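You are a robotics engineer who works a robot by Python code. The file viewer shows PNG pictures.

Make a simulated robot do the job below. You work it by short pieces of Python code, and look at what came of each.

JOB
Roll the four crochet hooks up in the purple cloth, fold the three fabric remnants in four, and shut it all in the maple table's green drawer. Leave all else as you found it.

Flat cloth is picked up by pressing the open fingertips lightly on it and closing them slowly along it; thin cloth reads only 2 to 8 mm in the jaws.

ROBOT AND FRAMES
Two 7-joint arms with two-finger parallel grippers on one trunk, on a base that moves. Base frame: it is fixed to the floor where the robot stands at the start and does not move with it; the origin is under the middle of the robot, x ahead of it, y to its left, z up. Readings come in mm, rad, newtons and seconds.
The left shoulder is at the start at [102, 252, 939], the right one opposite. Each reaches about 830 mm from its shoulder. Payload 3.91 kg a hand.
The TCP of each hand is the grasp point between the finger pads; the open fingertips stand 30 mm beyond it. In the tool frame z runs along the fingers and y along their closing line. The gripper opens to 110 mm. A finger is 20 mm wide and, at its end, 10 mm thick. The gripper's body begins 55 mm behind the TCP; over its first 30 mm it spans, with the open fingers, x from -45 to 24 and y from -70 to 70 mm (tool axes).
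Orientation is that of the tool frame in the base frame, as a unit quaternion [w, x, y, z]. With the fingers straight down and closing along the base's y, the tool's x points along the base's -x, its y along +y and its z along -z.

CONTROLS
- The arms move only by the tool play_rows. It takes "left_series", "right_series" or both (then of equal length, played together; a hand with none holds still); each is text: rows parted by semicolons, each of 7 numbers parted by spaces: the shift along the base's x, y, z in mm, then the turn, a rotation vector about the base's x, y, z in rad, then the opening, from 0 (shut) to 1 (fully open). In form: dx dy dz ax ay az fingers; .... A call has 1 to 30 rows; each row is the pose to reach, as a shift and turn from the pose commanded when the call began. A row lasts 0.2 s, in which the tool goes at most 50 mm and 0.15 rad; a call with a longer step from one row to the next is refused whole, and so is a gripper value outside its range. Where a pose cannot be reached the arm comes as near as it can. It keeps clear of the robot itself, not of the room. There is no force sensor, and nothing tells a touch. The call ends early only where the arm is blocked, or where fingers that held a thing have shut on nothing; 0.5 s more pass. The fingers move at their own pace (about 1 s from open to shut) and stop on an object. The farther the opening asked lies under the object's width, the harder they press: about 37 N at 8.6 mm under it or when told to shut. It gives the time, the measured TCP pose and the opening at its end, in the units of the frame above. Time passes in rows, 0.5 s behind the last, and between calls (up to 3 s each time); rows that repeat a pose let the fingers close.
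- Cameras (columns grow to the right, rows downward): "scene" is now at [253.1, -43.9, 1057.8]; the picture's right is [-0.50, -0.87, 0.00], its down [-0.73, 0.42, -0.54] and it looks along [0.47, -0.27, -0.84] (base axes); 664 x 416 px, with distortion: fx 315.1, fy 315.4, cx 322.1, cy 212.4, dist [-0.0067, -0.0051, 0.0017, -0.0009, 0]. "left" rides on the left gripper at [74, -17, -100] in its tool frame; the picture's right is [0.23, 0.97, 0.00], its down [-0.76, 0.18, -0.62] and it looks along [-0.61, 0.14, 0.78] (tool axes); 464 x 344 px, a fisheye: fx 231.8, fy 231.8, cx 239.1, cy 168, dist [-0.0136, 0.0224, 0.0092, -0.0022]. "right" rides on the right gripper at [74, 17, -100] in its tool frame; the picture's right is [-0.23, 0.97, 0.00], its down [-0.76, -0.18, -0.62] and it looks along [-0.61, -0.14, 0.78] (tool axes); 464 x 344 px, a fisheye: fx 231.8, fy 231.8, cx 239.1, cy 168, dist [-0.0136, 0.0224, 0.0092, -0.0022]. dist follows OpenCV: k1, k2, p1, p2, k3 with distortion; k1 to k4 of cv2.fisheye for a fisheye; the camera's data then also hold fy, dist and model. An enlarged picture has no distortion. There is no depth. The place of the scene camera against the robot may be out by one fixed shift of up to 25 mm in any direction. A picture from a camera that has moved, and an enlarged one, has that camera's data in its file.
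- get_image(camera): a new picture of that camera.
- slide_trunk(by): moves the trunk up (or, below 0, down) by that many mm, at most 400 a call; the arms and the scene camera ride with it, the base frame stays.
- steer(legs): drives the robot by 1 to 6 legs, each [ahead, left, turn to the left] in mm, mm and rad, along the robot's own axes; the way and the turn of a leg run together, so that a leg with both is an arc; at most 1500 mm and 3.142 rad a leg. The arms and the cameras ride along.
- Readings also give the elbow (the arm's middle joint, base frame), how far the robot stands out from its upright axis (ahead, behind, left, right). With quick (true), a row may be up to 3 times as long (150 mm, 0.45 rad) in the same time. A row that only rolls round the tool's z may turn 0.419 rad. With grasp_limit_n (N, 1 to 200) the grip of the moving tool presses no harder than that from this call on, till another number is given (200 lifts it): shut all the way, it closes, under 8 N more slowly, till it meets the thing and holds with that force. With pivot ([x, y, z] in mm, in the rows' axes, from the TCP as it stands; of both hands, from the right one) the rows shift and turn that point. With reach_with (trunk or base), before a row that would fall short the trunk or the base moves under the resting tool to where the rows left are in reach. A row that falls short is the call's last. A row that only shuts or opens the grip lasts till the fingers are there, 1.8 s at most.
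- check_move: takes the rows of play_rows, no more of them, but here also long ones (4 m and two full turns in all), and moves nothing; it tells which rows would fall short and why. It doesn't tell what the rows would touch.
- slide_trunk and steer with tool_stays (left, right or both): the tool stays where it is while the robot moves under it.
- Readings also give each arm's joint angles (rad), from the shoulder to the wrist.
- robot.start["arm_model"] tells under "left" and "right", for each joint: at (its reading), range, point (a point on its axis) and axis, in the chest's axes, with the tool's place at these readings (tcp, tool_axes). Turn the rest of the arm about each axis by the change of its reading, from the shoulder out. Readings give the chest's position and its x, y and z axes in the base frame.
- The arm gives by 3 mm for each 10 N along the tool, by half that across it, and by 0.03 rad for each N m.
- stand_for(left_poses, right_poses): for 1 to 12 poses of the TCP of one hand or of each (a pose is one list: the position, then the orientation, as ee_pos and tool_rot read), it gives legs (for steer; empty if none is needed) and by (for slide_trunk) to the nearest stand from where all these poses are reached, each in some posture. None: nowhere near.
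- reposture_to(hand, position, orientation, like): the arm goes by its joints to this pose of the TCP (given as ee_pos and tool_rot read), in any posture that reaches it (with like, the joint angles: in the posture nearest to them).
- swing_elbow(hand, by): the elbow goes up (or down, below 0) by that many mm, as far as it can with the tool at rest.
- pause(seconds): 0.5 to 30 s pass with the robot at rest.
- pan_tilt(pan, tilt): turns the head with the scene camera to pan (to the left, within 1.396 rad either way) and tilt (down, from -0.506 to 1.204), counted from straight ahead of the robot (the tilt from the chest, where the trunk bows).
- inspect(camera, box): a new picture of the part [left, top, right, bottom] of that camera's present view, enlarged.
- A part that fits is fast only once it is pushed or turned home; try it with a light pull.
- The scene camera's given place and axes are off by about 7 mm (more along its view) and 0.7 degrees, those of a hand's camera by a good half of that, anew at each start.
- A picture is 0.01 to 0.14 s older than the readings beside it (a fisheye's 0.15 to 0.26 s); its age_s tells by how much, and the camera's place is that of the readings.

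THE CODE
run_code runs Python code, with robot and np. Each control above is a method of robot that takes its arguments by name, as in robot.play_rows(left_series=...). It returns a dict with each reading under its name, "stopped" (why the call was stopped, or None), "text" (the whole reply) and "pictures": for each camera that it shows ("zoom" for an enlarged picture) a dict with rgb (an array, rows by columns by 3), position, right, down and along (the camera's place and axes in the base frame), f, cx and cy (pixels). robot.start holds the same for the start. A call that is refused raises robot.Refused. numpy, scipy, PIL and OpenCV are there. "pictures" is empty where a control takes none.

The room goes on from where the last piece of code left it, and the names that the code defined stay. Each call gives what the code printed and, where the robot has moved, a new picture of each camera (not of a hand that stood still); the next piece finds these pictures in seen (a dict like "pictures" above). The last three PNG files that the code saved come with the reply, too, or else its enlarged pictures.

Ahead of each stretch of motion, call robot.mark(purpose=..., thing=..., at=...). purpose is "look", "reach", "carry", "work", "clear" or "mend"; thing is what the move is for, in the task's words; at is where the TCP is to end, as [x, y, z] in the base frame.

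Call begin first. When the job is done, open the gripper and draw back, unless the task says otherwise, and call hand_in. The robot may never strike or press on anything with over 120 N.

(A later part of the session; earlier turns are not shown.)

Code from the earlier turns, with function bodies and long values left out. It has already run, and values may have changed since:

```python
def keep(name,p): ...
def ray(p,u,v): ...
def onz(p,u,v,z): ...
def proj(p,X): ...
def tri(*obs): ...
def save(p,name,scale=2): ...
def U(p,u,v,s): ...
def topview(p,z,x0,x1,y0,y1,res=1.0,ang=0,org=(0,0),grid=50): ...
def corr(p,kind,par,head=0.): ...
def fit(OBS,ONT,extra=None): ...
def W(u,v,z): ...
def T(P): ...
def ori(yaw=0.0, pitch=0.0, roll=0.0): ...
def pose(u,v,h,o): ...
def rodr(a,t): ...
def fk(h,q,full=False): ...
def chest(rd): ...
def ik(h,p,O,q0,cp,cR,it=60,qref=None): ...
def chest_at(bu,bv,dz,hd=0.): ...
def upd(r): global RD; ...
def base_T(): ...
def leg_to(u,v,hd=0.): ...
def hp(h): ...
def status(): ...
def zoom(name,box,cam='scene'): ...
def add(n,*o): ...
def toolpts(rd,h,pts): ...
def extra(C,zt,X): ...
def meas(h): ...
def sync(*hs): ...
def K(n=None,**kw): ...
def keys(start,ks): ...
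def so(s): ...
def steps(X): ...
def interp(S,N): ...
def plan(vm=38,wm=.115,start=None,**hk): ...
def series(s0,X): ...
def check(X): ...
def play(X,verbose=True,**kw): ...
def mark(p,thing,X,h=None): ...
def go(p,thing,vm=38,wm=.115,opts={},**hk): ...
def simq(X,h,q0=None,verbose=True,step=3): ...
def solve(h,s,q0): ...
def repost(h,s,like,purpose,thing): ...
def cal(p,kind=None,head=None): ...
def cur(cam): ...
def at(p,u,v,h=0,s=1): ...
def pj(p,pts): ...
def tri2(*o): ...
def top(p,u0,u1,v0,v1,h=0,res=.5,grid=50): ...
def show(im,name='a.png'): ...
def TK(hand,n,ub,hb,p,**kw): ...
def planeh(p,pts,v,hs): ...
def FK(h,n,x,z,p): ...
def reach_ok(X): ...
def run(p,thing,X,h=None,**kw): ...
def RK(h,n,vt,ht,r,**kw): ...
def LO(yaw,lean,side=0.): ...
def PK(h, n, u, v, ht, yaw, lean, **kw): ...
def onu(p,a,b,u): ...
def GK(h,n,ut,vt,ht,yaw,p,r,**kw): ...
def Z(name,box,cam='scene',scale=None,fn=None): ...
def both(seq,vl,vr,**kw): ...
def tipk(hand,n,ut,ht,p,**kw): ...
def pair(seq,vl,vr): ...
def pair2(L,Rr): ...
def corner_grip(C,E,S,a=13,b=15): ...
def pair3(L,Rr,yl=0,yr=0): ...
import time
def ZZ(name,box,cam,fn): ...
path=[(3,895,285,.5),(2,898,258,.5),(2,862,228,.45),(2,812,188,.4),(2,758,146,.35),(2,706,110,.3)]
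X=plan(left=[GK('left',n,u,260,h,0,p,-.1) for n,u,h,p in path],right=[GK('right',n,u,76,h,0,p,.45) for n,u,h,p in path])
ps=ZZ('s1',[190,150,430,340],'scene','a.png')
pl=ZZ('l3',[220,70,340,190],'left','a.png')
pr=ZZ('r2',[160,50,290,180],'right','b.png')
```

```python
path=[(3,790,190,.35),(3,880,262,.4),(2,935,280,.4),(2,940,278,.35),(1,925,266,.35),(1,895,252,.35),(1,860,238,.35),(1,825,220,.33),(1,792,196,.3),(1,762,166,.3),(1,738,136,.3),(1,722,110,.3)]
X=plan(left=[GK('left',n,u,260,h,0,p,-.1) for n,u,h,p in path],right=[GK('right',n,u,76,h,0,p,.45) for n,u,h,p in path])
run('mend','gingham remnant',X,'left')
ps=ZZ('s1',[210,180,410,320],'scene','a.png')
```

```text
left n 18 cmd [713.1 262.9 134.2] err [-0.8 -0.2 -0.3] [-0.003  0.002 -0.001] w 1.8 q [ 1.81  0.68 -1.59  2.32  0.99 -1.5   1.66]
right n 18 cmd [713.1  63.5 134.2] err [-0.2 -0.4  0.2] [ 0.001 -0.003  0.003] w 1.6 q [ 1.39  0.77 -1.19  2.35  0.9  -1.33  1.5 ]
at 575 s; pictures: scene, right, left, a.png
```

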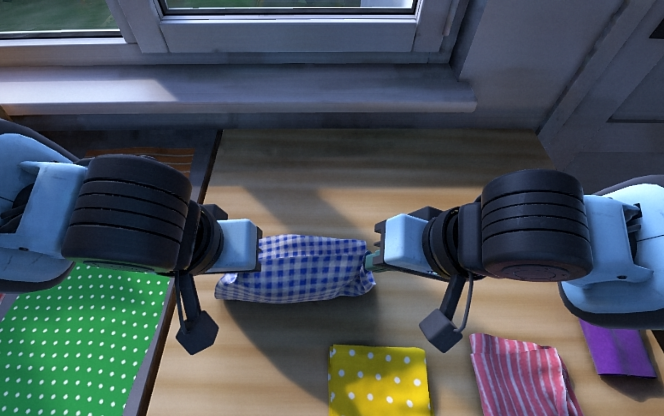

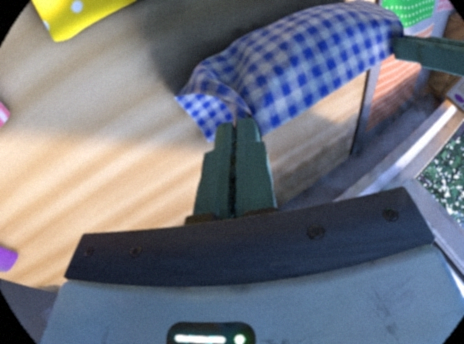

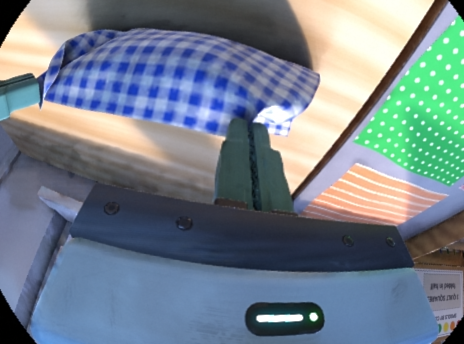

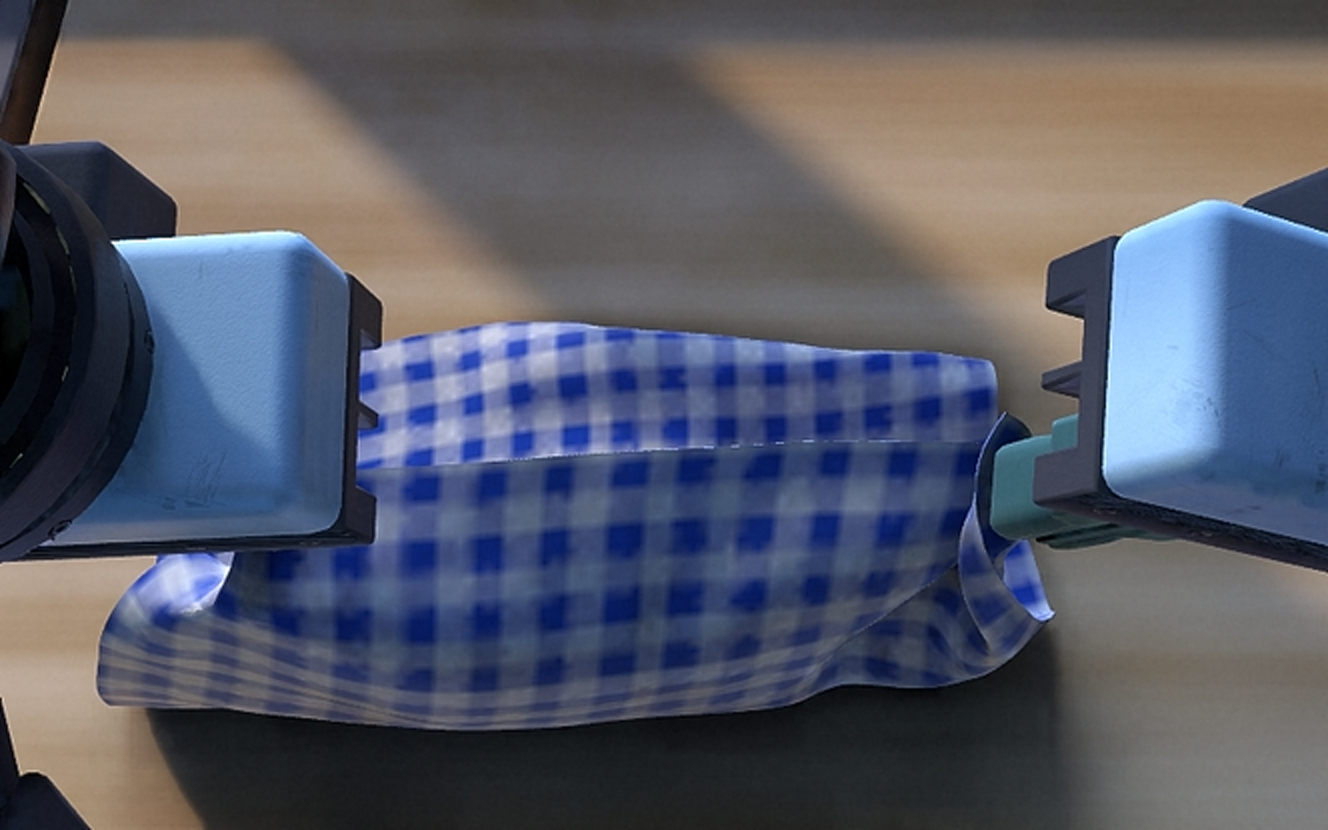

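```python
ps2=ZZ('s2',[255,215,380,293],'scene','a.png')
pl=ZZ('l3',[240,60,330,150],'left','b.png')
pr=ZZ('r2',[165,70,245,150],'right','c.png')
for x,y in [(995,365),(780,342),(540,322),(380,347),(100,700),(1050,617)]: print(at(ps,x/2,y/2,5))
```

```text
[816.7  65.3   5. ]
[825.1 130.8   5. ]
[832.6 205.    5. ]
[823.7 253.7   5. ]
[712.3 317.9   5. ]
[735.4  56.7   5. ]
at 575 s; pictures: a.png, b.png, c.png
```

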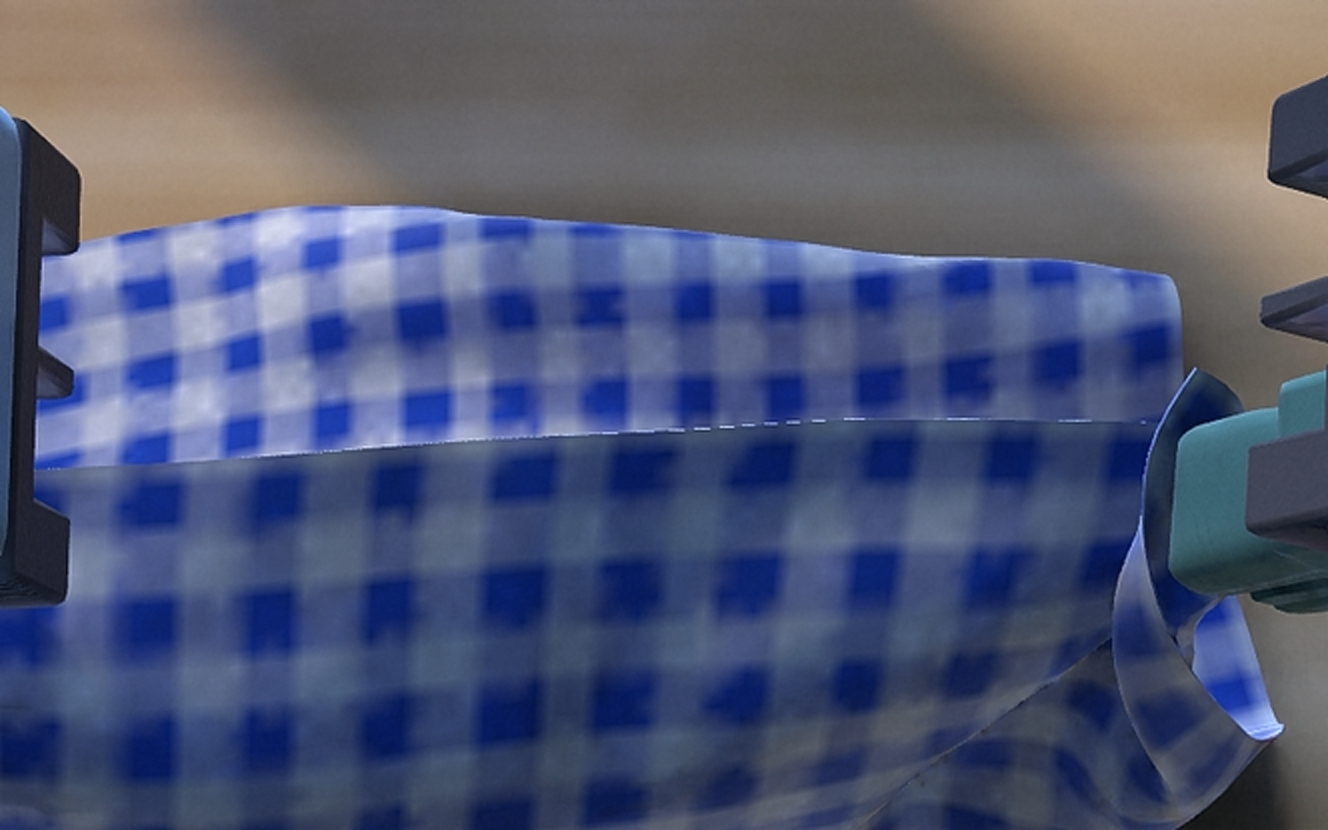

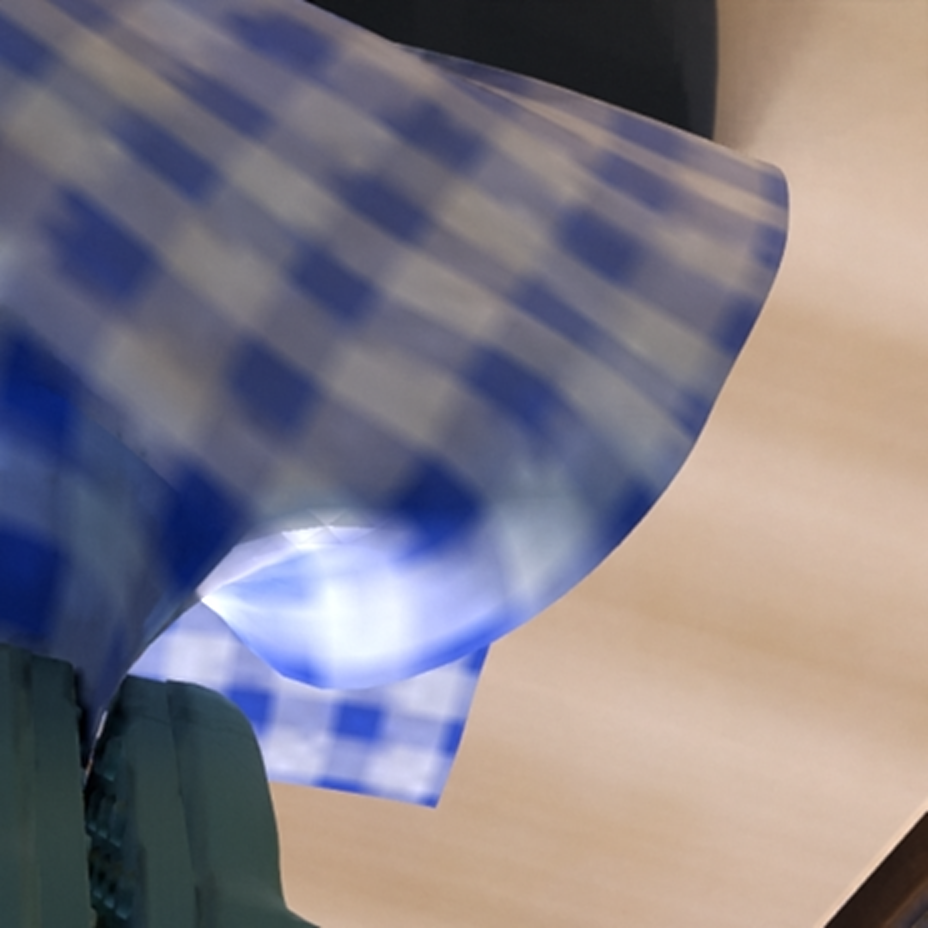

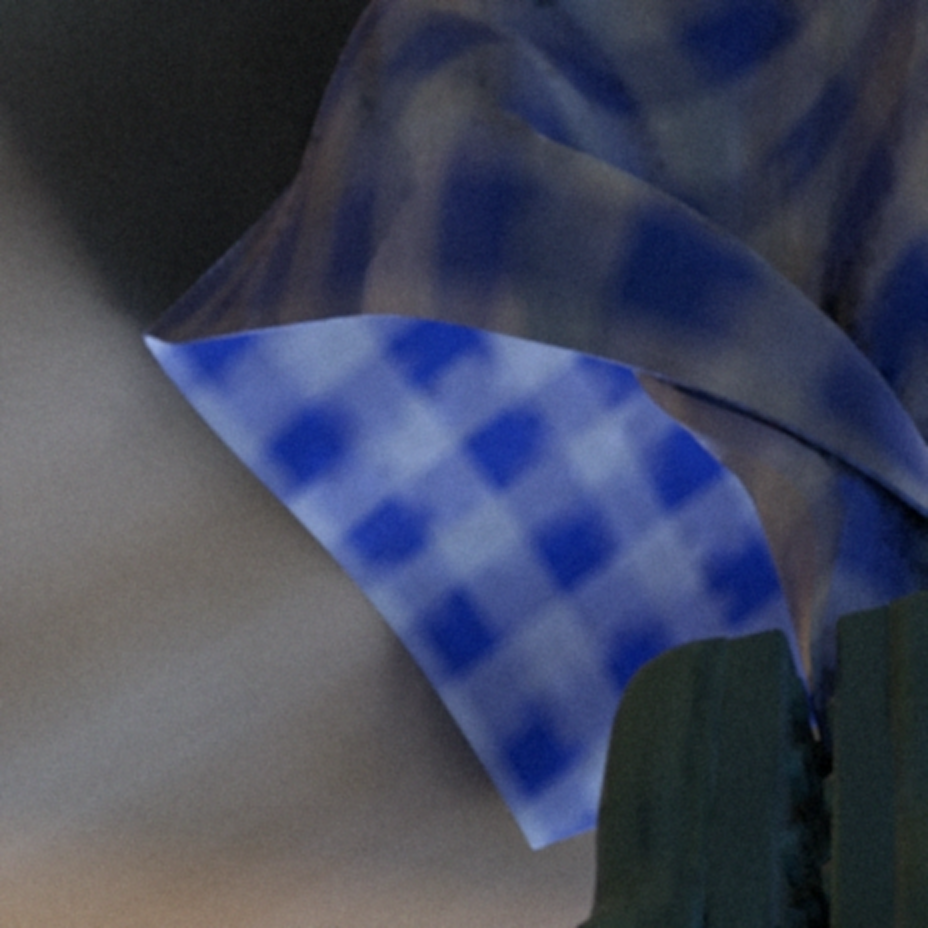

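```python
path=[(3,790,195,.3),(3,880,268,.3),(3,935,282,.3),(2,938,262,.3)]
X=plan(left=[GK('left',n,u,260,h,0,p,-.1) for n,u,h,p in path],right=[GK('right',n,u,76,h,0,p,.45) for n,u,h,p in path])
run('mend','gingham remnant',X,'left')
ps=ZZ('s1',[190,40,430,240],'scene','a.png')
pl=ZZ('l3',[20,0,340,230],'left','b.png')
pr=ZZ('r2',[110,0,430,230],'right','c.png')
```

```text
left n 11 cmd [929.1 262.9 286.2] err [-0.3 -0.6  0.3] [-0.003  0.001  0.001] w 1.8 q [ 2.09  0.45 -1.38  1.48  1.36 -1.53  1.03]
right n 11 cmd [929.1  63.5 286.2] err [ 0.  -0.  -0.5] [-0.004  0.004  0.001] w 1.6 q [ 1.82  0.48 -1.02  1.54  1.31 -1.45  1.02]
at 579 s; pictures: scene, right, left, a.png, b.png, c.png
```

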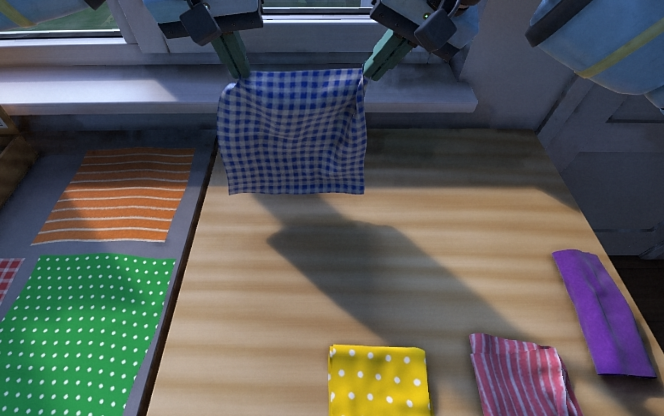

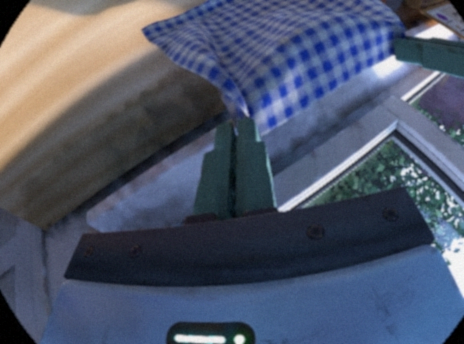

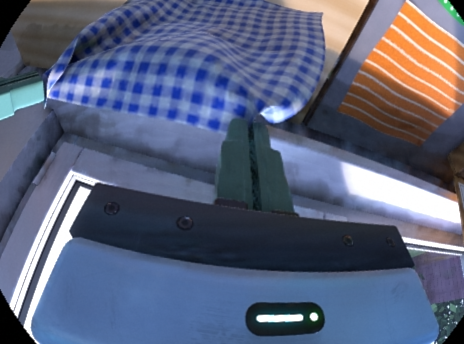

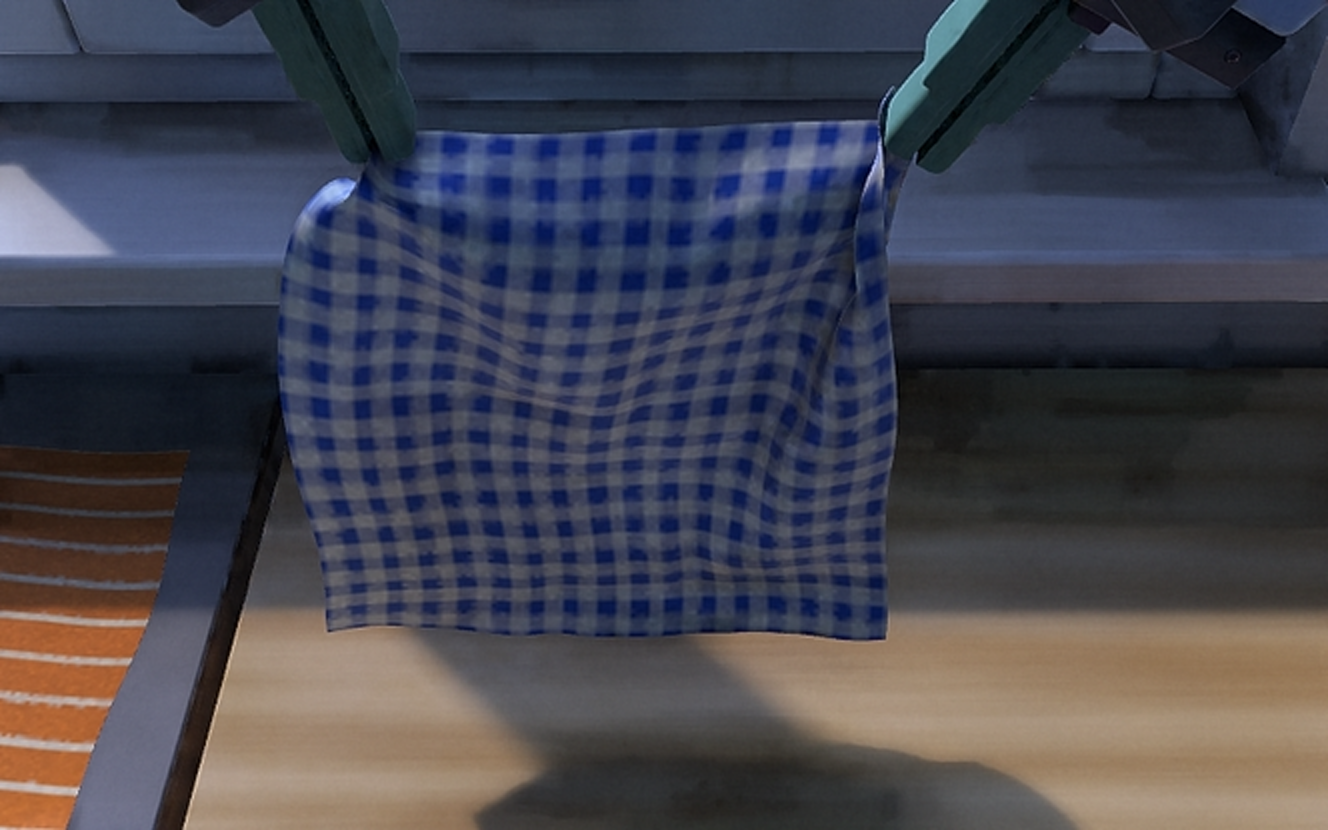

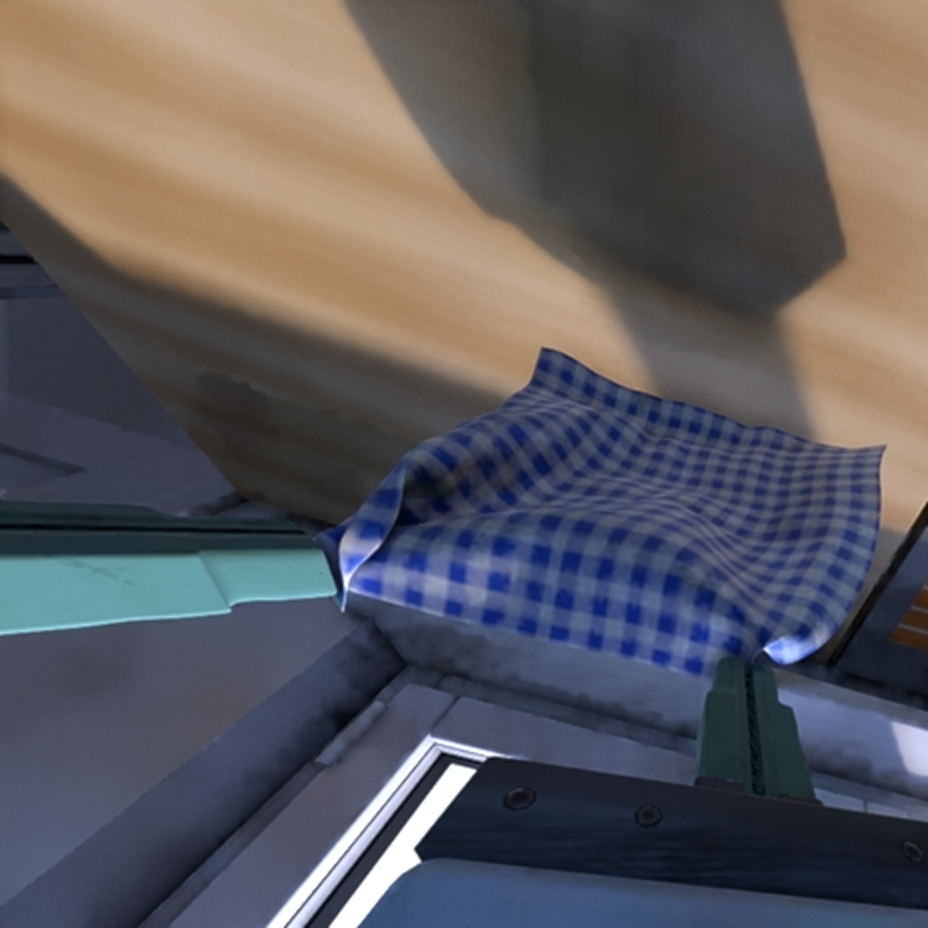

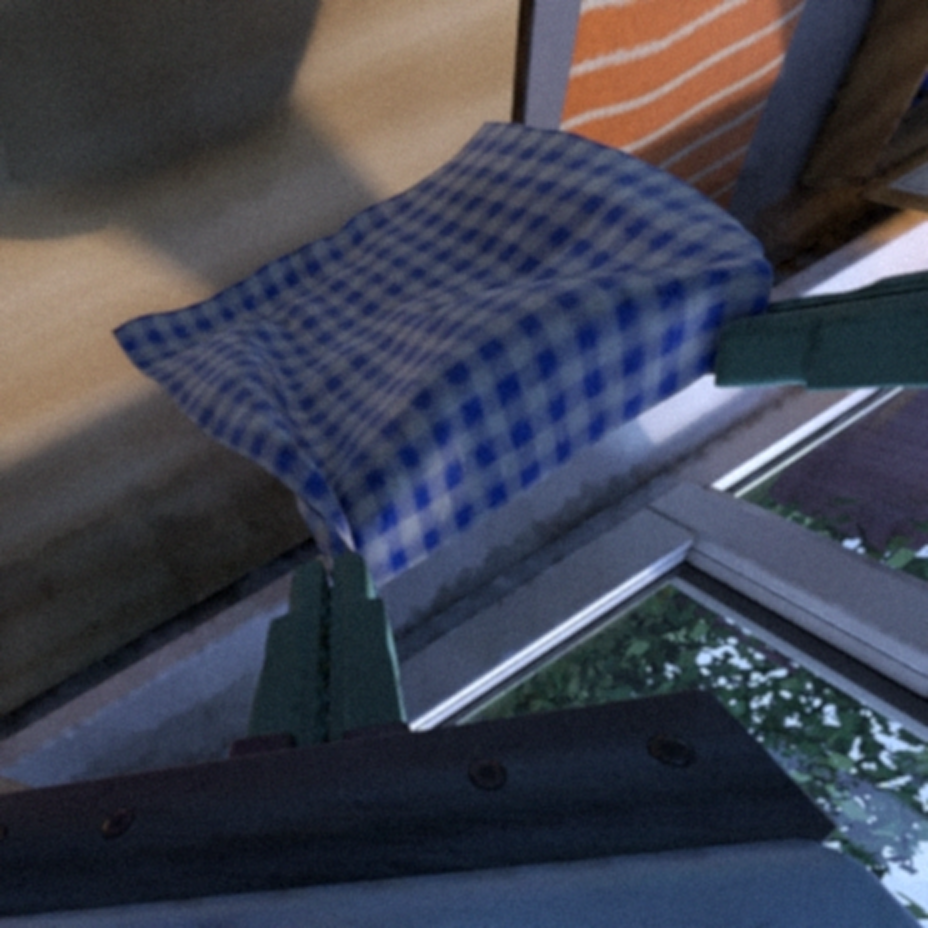

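```python
print('RB',tri2((ps,886/2,638/2),(pr,114/2,331/2)),tri2((ps,886/2,638/2),(pl,542/2,348/2)))
print('LB',tri2((ps,328/2,630/2),(pl,885/2,446/2)),tri2((ps,328/2,630/2),(pr,486/2,123/2)))
print('Rc',tri2((ps,886/2,585/2),(pl,528/2,386/2)))
ps3=ZZ('s3',[240,160,380,210],'scene','a.png')
pl3=ZZ('l4',[170,70,330,150],'left','b.png')
```

```text
RB (array([909.4,  65.2,  29.3]), array([1.4, 1.4])) (array([909.5,  65.9,  24.8]), array([3.3, 3.3]))
LB (array([891.6, 316.7,  56.8]), array([2.8, 2.8])) (array([894.8, 315. ,  52.8]), array([0.4, 0.4]))
Rc (array([925.3,  65. ,  46.8]), array([0.7, 0.7]))
at 579 s; pictures: a.png, b.png
```

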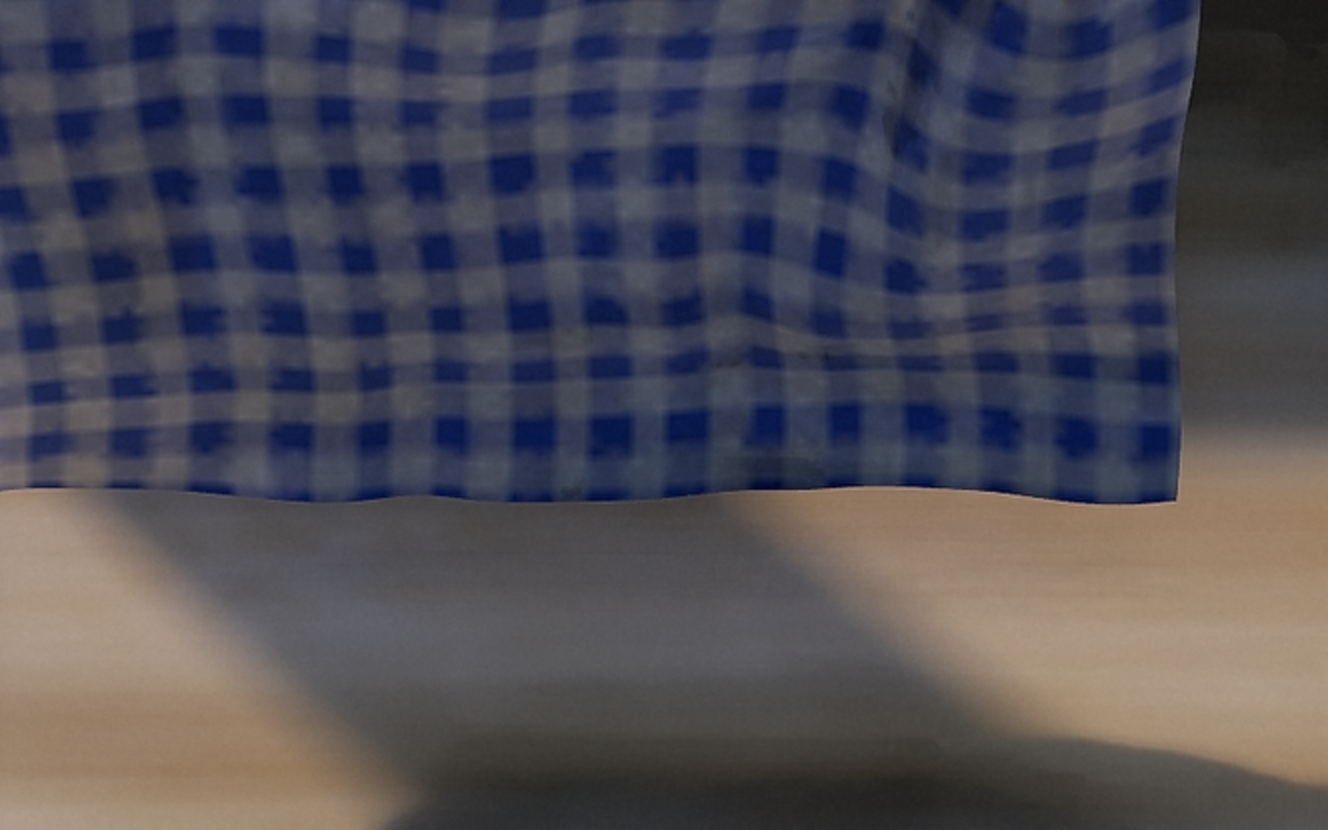

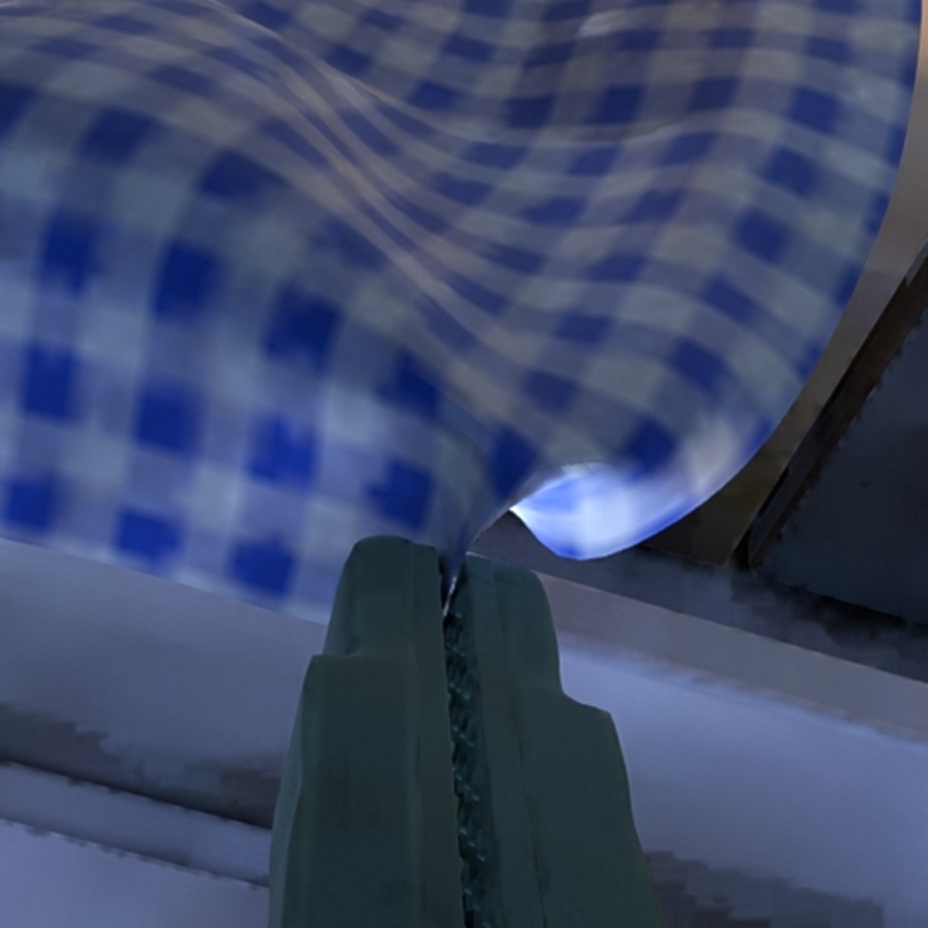

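```python
def chain(path,mu=.3,drag=0.,lip=.66,Lg=12.,L=240.,N=24,tau=.09,T_end=.8,rec=False):
    ds=L/N;g=9810.;B=g*Lg**3;dt=2.5e-4
    k0=np.zeros(N-1);k0[-3]=lip*.65;k0[-4]=lip*.35;k0[-2]=lip*.1
    ang=np.r_[0,np.cumsum(k0)]  # angle from down, + = toward me (-u)
    P=np.zeros((N+1,2));P[0]=path[0]
    for i in range(N):P[i+1]=P[i]+ds*np.array([-np.sin(ang[i]),-np.cos(ang[i])])
    V=np.zeros_like(P);tp=np.arange(len(path))*.2;path=np.array(path,float);top=path[0].copy();top2=top.copy()
    ks=3e6;out=[]
    for s in range(int((tp[-1]+T_end)/dt)):
        t=s*dt;aim=np.array([np.interp(t,tp,path[:,0]),np.interp(t,tp,path[:,1])])
        top+=(aim-top)*dt/(tau*.6);top2+=(top-top2)*dt/(tau*.6)
        D=P[1:]-P[:-1];l=np.hypot(D[:,0],D[:,1]);e=D/l[:,None];n=np.c_[e[:,1],-e[:,0]]
        dV=V[1:]-V[:-1]
        f=(ks*(l-ds)+400*(dV*e).sum(1))[:,None]*e
        A=np.zeros_like(P);A[:-1]+=f;A[1:]-=f;A[:,1]-=g
        a=np.unwrap(np.arctan2(-e[:,0],-e[:,1]));w=(dV*n).sum(1)/l
        M=B/ds**2*((a[1:]-a[:-1]-k0)+.012*(w[1:]-w[:-1]))
        Q=np.zeros(N);Q[:-1]+=M;Q[1:]-=M
        f=(Q/l)[:,None]*n;A[1:]+=f;A[:-1]-=f
        nn=np.vstack([n,n[-1]]);vn=(V*nn).sum(1);A-=(drag*vn*np.abs(vn))[:,None]*nn+.8*V
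        V+=A*dt
        c=(P[:,1]+V[:,1]*dt)<0
        if c.any():
            j=np.where(c,-(P[:,1]/dt+V[:,1]),0);V[:,1]+=j
            V[:,0]-=np.sign(V[:,0])*np.minimum(np.abs(V[:,0]),mu*j)
        V[0]=(top2-P[0])/dt;P+=V*dt
        if rec and s%400==0: out.append(P.copy())
    return P,out
import matplotlib
```

```text
Traceback (most recent call last):
  File "code230", line 29, in <module>
    import matplotlib
ModuleNotFoundError: No module named 'matplotlib'
at 579 s; pictures: none, as the robot has not moved
```

```python
def summ(P):
    i=np.argmax(P[12:,0])+12
    return 'end u %.0f, max u %.0f, tuck %.0f, hmax %.0f, belly %.0f'%(P[-1,0],P[i,0],(24-i)*10,P[16:,1].max(),P[:,0].min())
paths={
'slow':[(938,262),(905,245),(862,222),(820,198),(782,168),(750,137),(728,108)],
'quick1':[(938,262),(840,205),(765,150),(735,110)],
'quick2':[(938,262),(820,185),(745,115),(735,110)],
'quick3':[(938,262),(850,165),(770,110),(740,108)],
'cast':[(938,262),(890,262),(890,262),(960,262),(960,250),(870,170),(780,115),(760,108)],
'cast2':[(938,262),(990,262),(985,255),(880,175),(790,120),(770,108)],
'cast3':[(938,262),(880,262),(970,262),(955,245),(860,165),(780,115),(765,108)],
}
t0=time.time()
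for k,pth in paths.items():
    for mu,dr in((.3,0),(.3,.008)):
        print(k,mu,dr,summ(chain(pth,mu=mu,drag=dr)[0]))
print(time.time()-t0)
```

```text
slow 0.3 0 end u 872, max u 872, tuck 0, hmax 0, belly 728
slow 0.3 0.008 end u 885, max u 885, tuck 0, hmax 0, belly 728
quick1 0.3 0 end u 851, max u 851, tuck 0, hmax 0, belly 718
quick1 0.3 0.008 end u 876, max u 876, tuck 0, hmax 0, belly 735
quick2 0.3 0 end u 863, max u 863, tuck 0, hmax 0, belly 727
quick2 0.3 0.008 end u 873, max u 873, tuck 0, hmax 0, belly 733
quick3 0.3 0 end u 908, max u 908, tuck 0, hmax 0, belly 740
quick3 0.3 0.008 end u 908, max u 908, tuck 0, hmax 0, belly 740
cast 0.3 0 end u 829, max u 829, tuck 0, hmax 0, belly 711
cast 0.3 0.008 end u 902, max u 902, tuck 0, hmax 0, belly 760
cast2 0.3 0 end u 861, max u 861, tuck 0, hmax 0, belly 733
cast2 0.3 0.008 end u 911, max u 911, tuck 0, hmax 0, belly 770
cast3 0.3 0 end u 868, max u 868, tuck 0, hmax 0, belly 737
cast3 0.3 0.008 end u 908, max u 908, tuck 0, hmax 0, belly 765
7.315749645233154
at 579 s; pictures: none, as the robot has not moved
```

```python
paths['old']=[(940,278),(925,266),(895,252),(860,238),(825,220),(792,196),(762,166),(738,136),(722,110)]
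for mu,Lg,lip in((.15,12,.8),(.25,16,.9),(.15,16,.9),(.25,12,1.1)):
    print('--',mu,Lg,lip)
    for k in ('old','slow','quick1','quick2','quick3','cast2'):
        print(k,summ(chain(paths[k],mu=mu,Lg=Lg,lip=lip,drag=.002)[0]))
```

```text
-- 0.15 12 0.8
old end u 774, max u 804, tuck 30, hmax 10, belly 709
slow end u 863, max u 863, tuck 0, hmax 0, belly 724
quick1 end u 829, max u 829, tuck 0, hmax 0, belly 702
quick2 end u 835, max u 835, tuck 0, hmax 0, belly 705
quick3 end u 887, max u 887, tuck 0, hmax 0, belly 740
cast2 end u 843, max u 843, tuck 0, hmax 0, belly 724
-- 0.25 16 0.9
old end u 791, max u 818, tuck 30, hmax 11, belly 713
slow end u 875, max u 875, tuck 0, hmax 1, belly 728
quick1 end u 853, max u 853, tuck 0, hmax 1, belly 718
quick2 end u 857, max u 857, tuck 0, hmax 1, belly 720
quick3 end u 886, max u 886, tuck 0, hmax 1, belly 740
cast2 end u 878, max u 878, tuck 0, hmax 1, belly 743
-- 0.15 16 0.9
old end u 768, max u 798, tuck 40, hmax 11, belly 705
slow end u 867, max u 867, tuck 0, hmax 1, belly 725
quick1 end u 834, max u 834, tuck 0, hmax 1, belly 704
quick2 end u 836, max u 836, tuck 0, hmax 1, belly 706
quick3 end u 810, max u 838, tuck 30, hmax 11, belly 733
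cast2 end u 850, max u 850, tuck 0, hmax 1, belly 726
-- 0.25 12 1.1
old end u 794, max u 824, tuck 30, hmax 6, belly 718
slow end u 871, max u 871, tuck 0, hmax 1, belly 728
quick1 end u 850, max u 850, tuck 0, hmax 1, belly 717
quick2 end u 859, max u 859, tuck 0, hmax 1, belly 725
quick3 end u 908, max u 908, tuck 0, hmax 1, belly 740
cast2 end u 874, max u 874, tuck 0, hmax 1, belly 743
at 579 s; pictures: none, as the robot has not moved
```

```python
cand={
'slow':[(938,262),(897,240),(856,214),(816,187),(780,156),(750,128),(735,108)],
'mid':[(938,262),(868,222),(805,175),(760,130),(742,108)],
'mid2':[(938,262),(860,212),(795,158),(755,115),(745,108)],
'quick2':[(938,262),(830,190),(760,120),(745,108)],
}
for k,pth in cand.items():
    res=[]
    for mu,Lg,lip,L,tau in((.15,12,1.1,240,.09),(.15,16,1.0,240,.15),(.25,12,1.3,240,.09),(.15,14,.7,212,.09),(.25,14,.9,212,.15),(.12,14,1.,246,.12)):
        P=chain(pth,mu=mu,Lg=Lg,lip=lip,L=L,tau=tau,drag=.001)[0];i=np.argmax(P[12:,0])+12
        res.append((int((24-i)*10),int(P[i,0])))
    print(k,res)
```

```text
slow [(0, 866), (0, 874), (0, 875), (0, 838), (30, 805), (0, 871)]
mid [(0, 854), (0, 861), (0, 871), (0, 813), (0, 837), (30, 824)]
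mid2 [(0, 862), (30, 837), (0, 879), (0, 817), (0, 841), (0, 862)]
quick2 [(0, 846), (30, 823), (0, 868), (0, 800), (0, 826), (0, 853)]
at 579 s; pictures: none, as the robot has not moved
```

```python
path=[(1,895,239,.3),(1,854,213,.3),(1,814,185,.3),(1,778,154,.3),(1,748,126,.3),(1,732,108,.3)]
X=plan(left=[GK('left',n,u,260,h,0,p,-.1) for n,u,h,p in path],right=[GK('right',n,u,76,h,0,p,.45) for n,u,h,p in path])
print(len(X['left']))
run('work','gingham remnant',X,'left')
ps=ZZ('s1',[210,180,410,320],'scene','a.png')
```

```text
7
left n 6 cmd [723.1 262.9 132.2] err [-0.6 -0.3 -0. ] [-0.001  0.002  0.001] w 1.8 q [ 1.8   0.68 -1.58  2.28  0.99 -1.49  1.63]
right n 6 cmd [723.1  63.5 132.2] err [-0.1 -0.   0.1] [0.002 0.001 0.002] w 1.6 q [ 1.38  0.76 -1.18  2.31  0.9  -1.32  1.47]
at 580 s; pictures: scene, right, left, a.png
```

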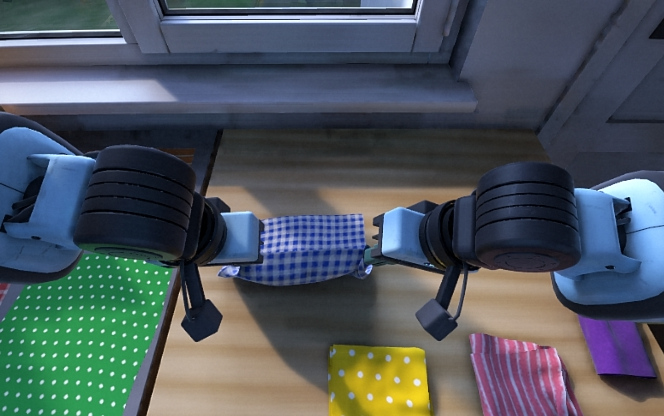

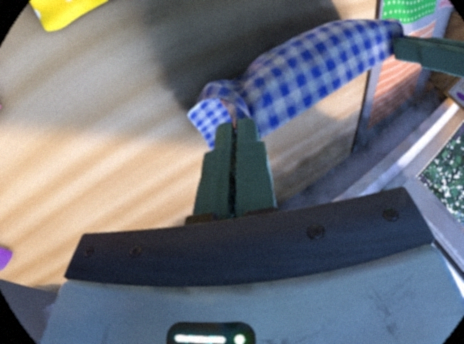

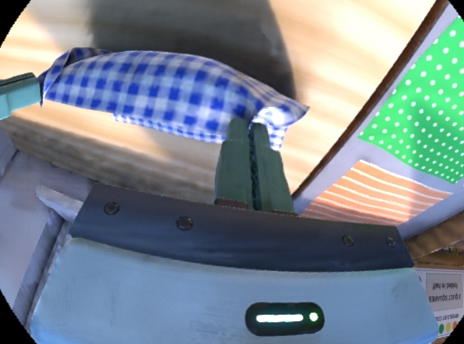

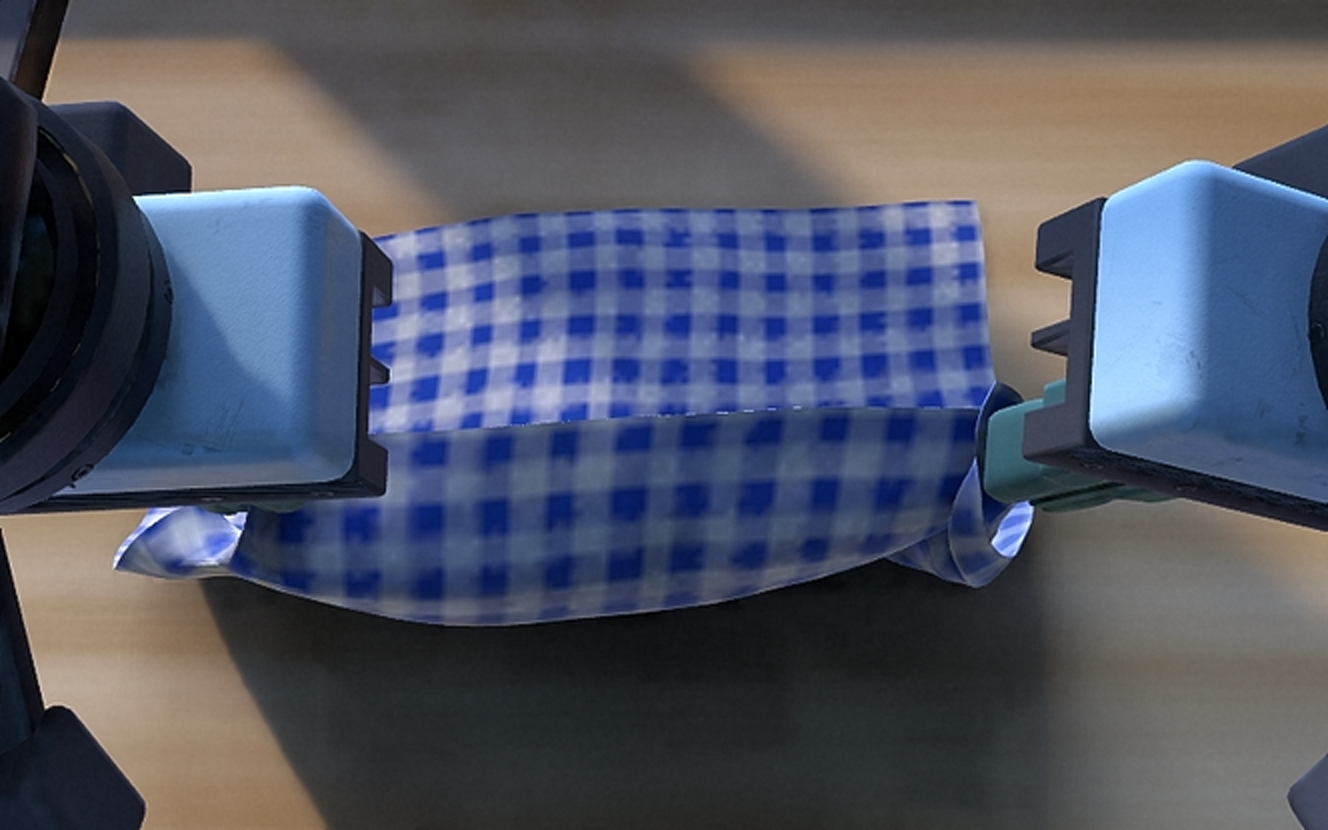

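```python
for x,y in [(977,201),(780,208),(600,211),(480,218),(380,238),(992,380)]: print(at(ps,x/2,y/2,1))
pl=ZZ('l3',[90,60,330,200],'left','b.png')
```

```text
[881.1  65.3   1. ]
[878.5 129.8   1. ]
[877.5 188.5   1. ]
[874.9 227.4   1. ]
[867.1 259.1   1. ]
[813.9  65.9   1. ]
at 580 s; pictures: b.png
```

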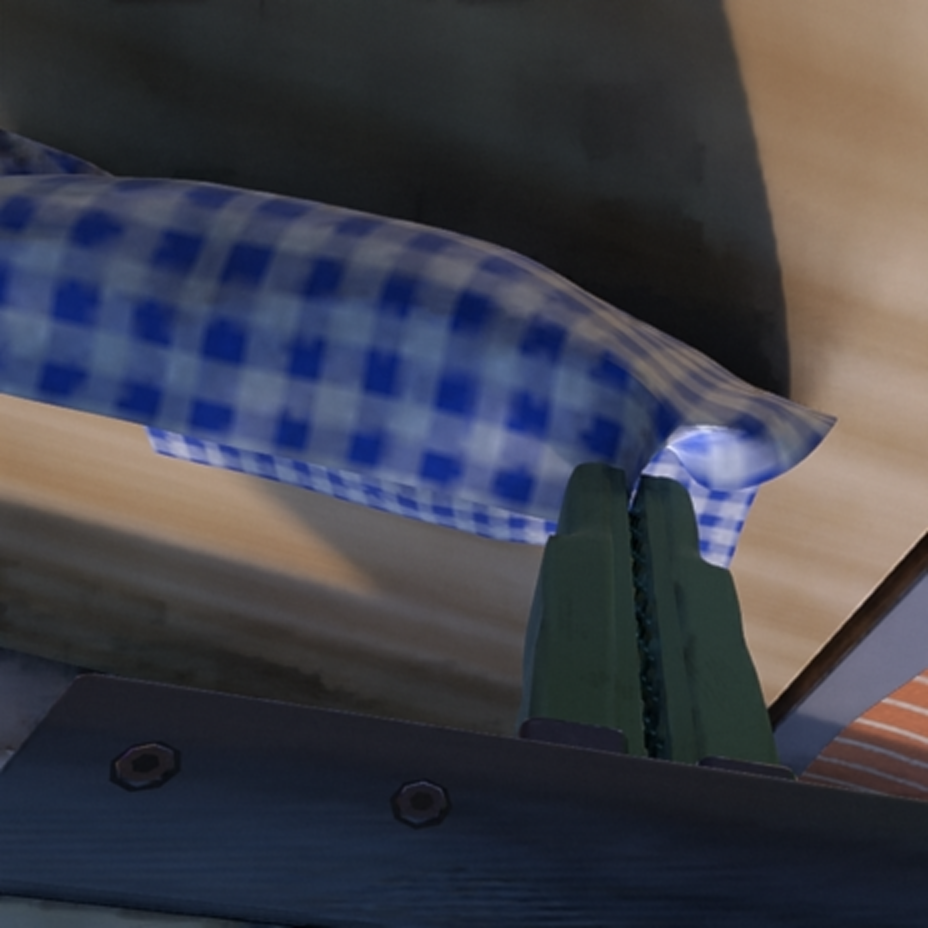

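```python
for x,y in [(157,452),(350,500),(548,543),(758,487),(730,567),(836,418)]: print(at(pl,x/2,y/2,-3))
```

```text
[882.3  70.7  -3. ]
[879.2 155.8  -3. ]
[871.9 244.6  -3. ]
[808.1 316.6  -3. ]
[855.3 323.1  -3. ]
[769.8 328.7  -3. ]
at 580 s; pictures: none, as the robot has not moved
```

```python
L=[(2,760,270,104,.3),(2,798,280,84,.3),(2,830,286,50,.3),(2,852,288,16,.3)]
Rr=[(2,776,86,104,.3),(2,816,96,84,.3),(2,849,102,50,.3),(2,871,104,16,.3)]
X=plan(left=[GK('left',n,u,v,h,.08,p,-.1) for n,u,v,h,p in L],right=[GK('right',n,u,v,h,0,p,.45) for n,u,v,h,p in Rr])
run('work','gingham remnant',X,'left')
ps=ZZ('s1',[200,170,400,310],'scene','a.png')
pl=ZZ('l3',[150,30,370,200],'left','b.png')
pr=ZZ('r2',[110,30,330,200],'right','c.png')
```

```text
left n 8 cmd [843.1 290.9  40.2] err [-0.3 -0.5 -0.2] [-0.005  0.002 -0.002] w 1.8 q [ 1.69  0.63 -1.6   1.77  0.96 -1.19  1.34]
right n 8 cmd [862.1  91.5  40.2] err [0.7 0.1 0.1] [ 0.002 -0.001 -0.001] w 1.6 q [ 1.41  0.51 -1.23  1.64  0.96 -1.06  1.11]
at 583 s; pictures: scene, right, left, a.png, b.png, c.png
```

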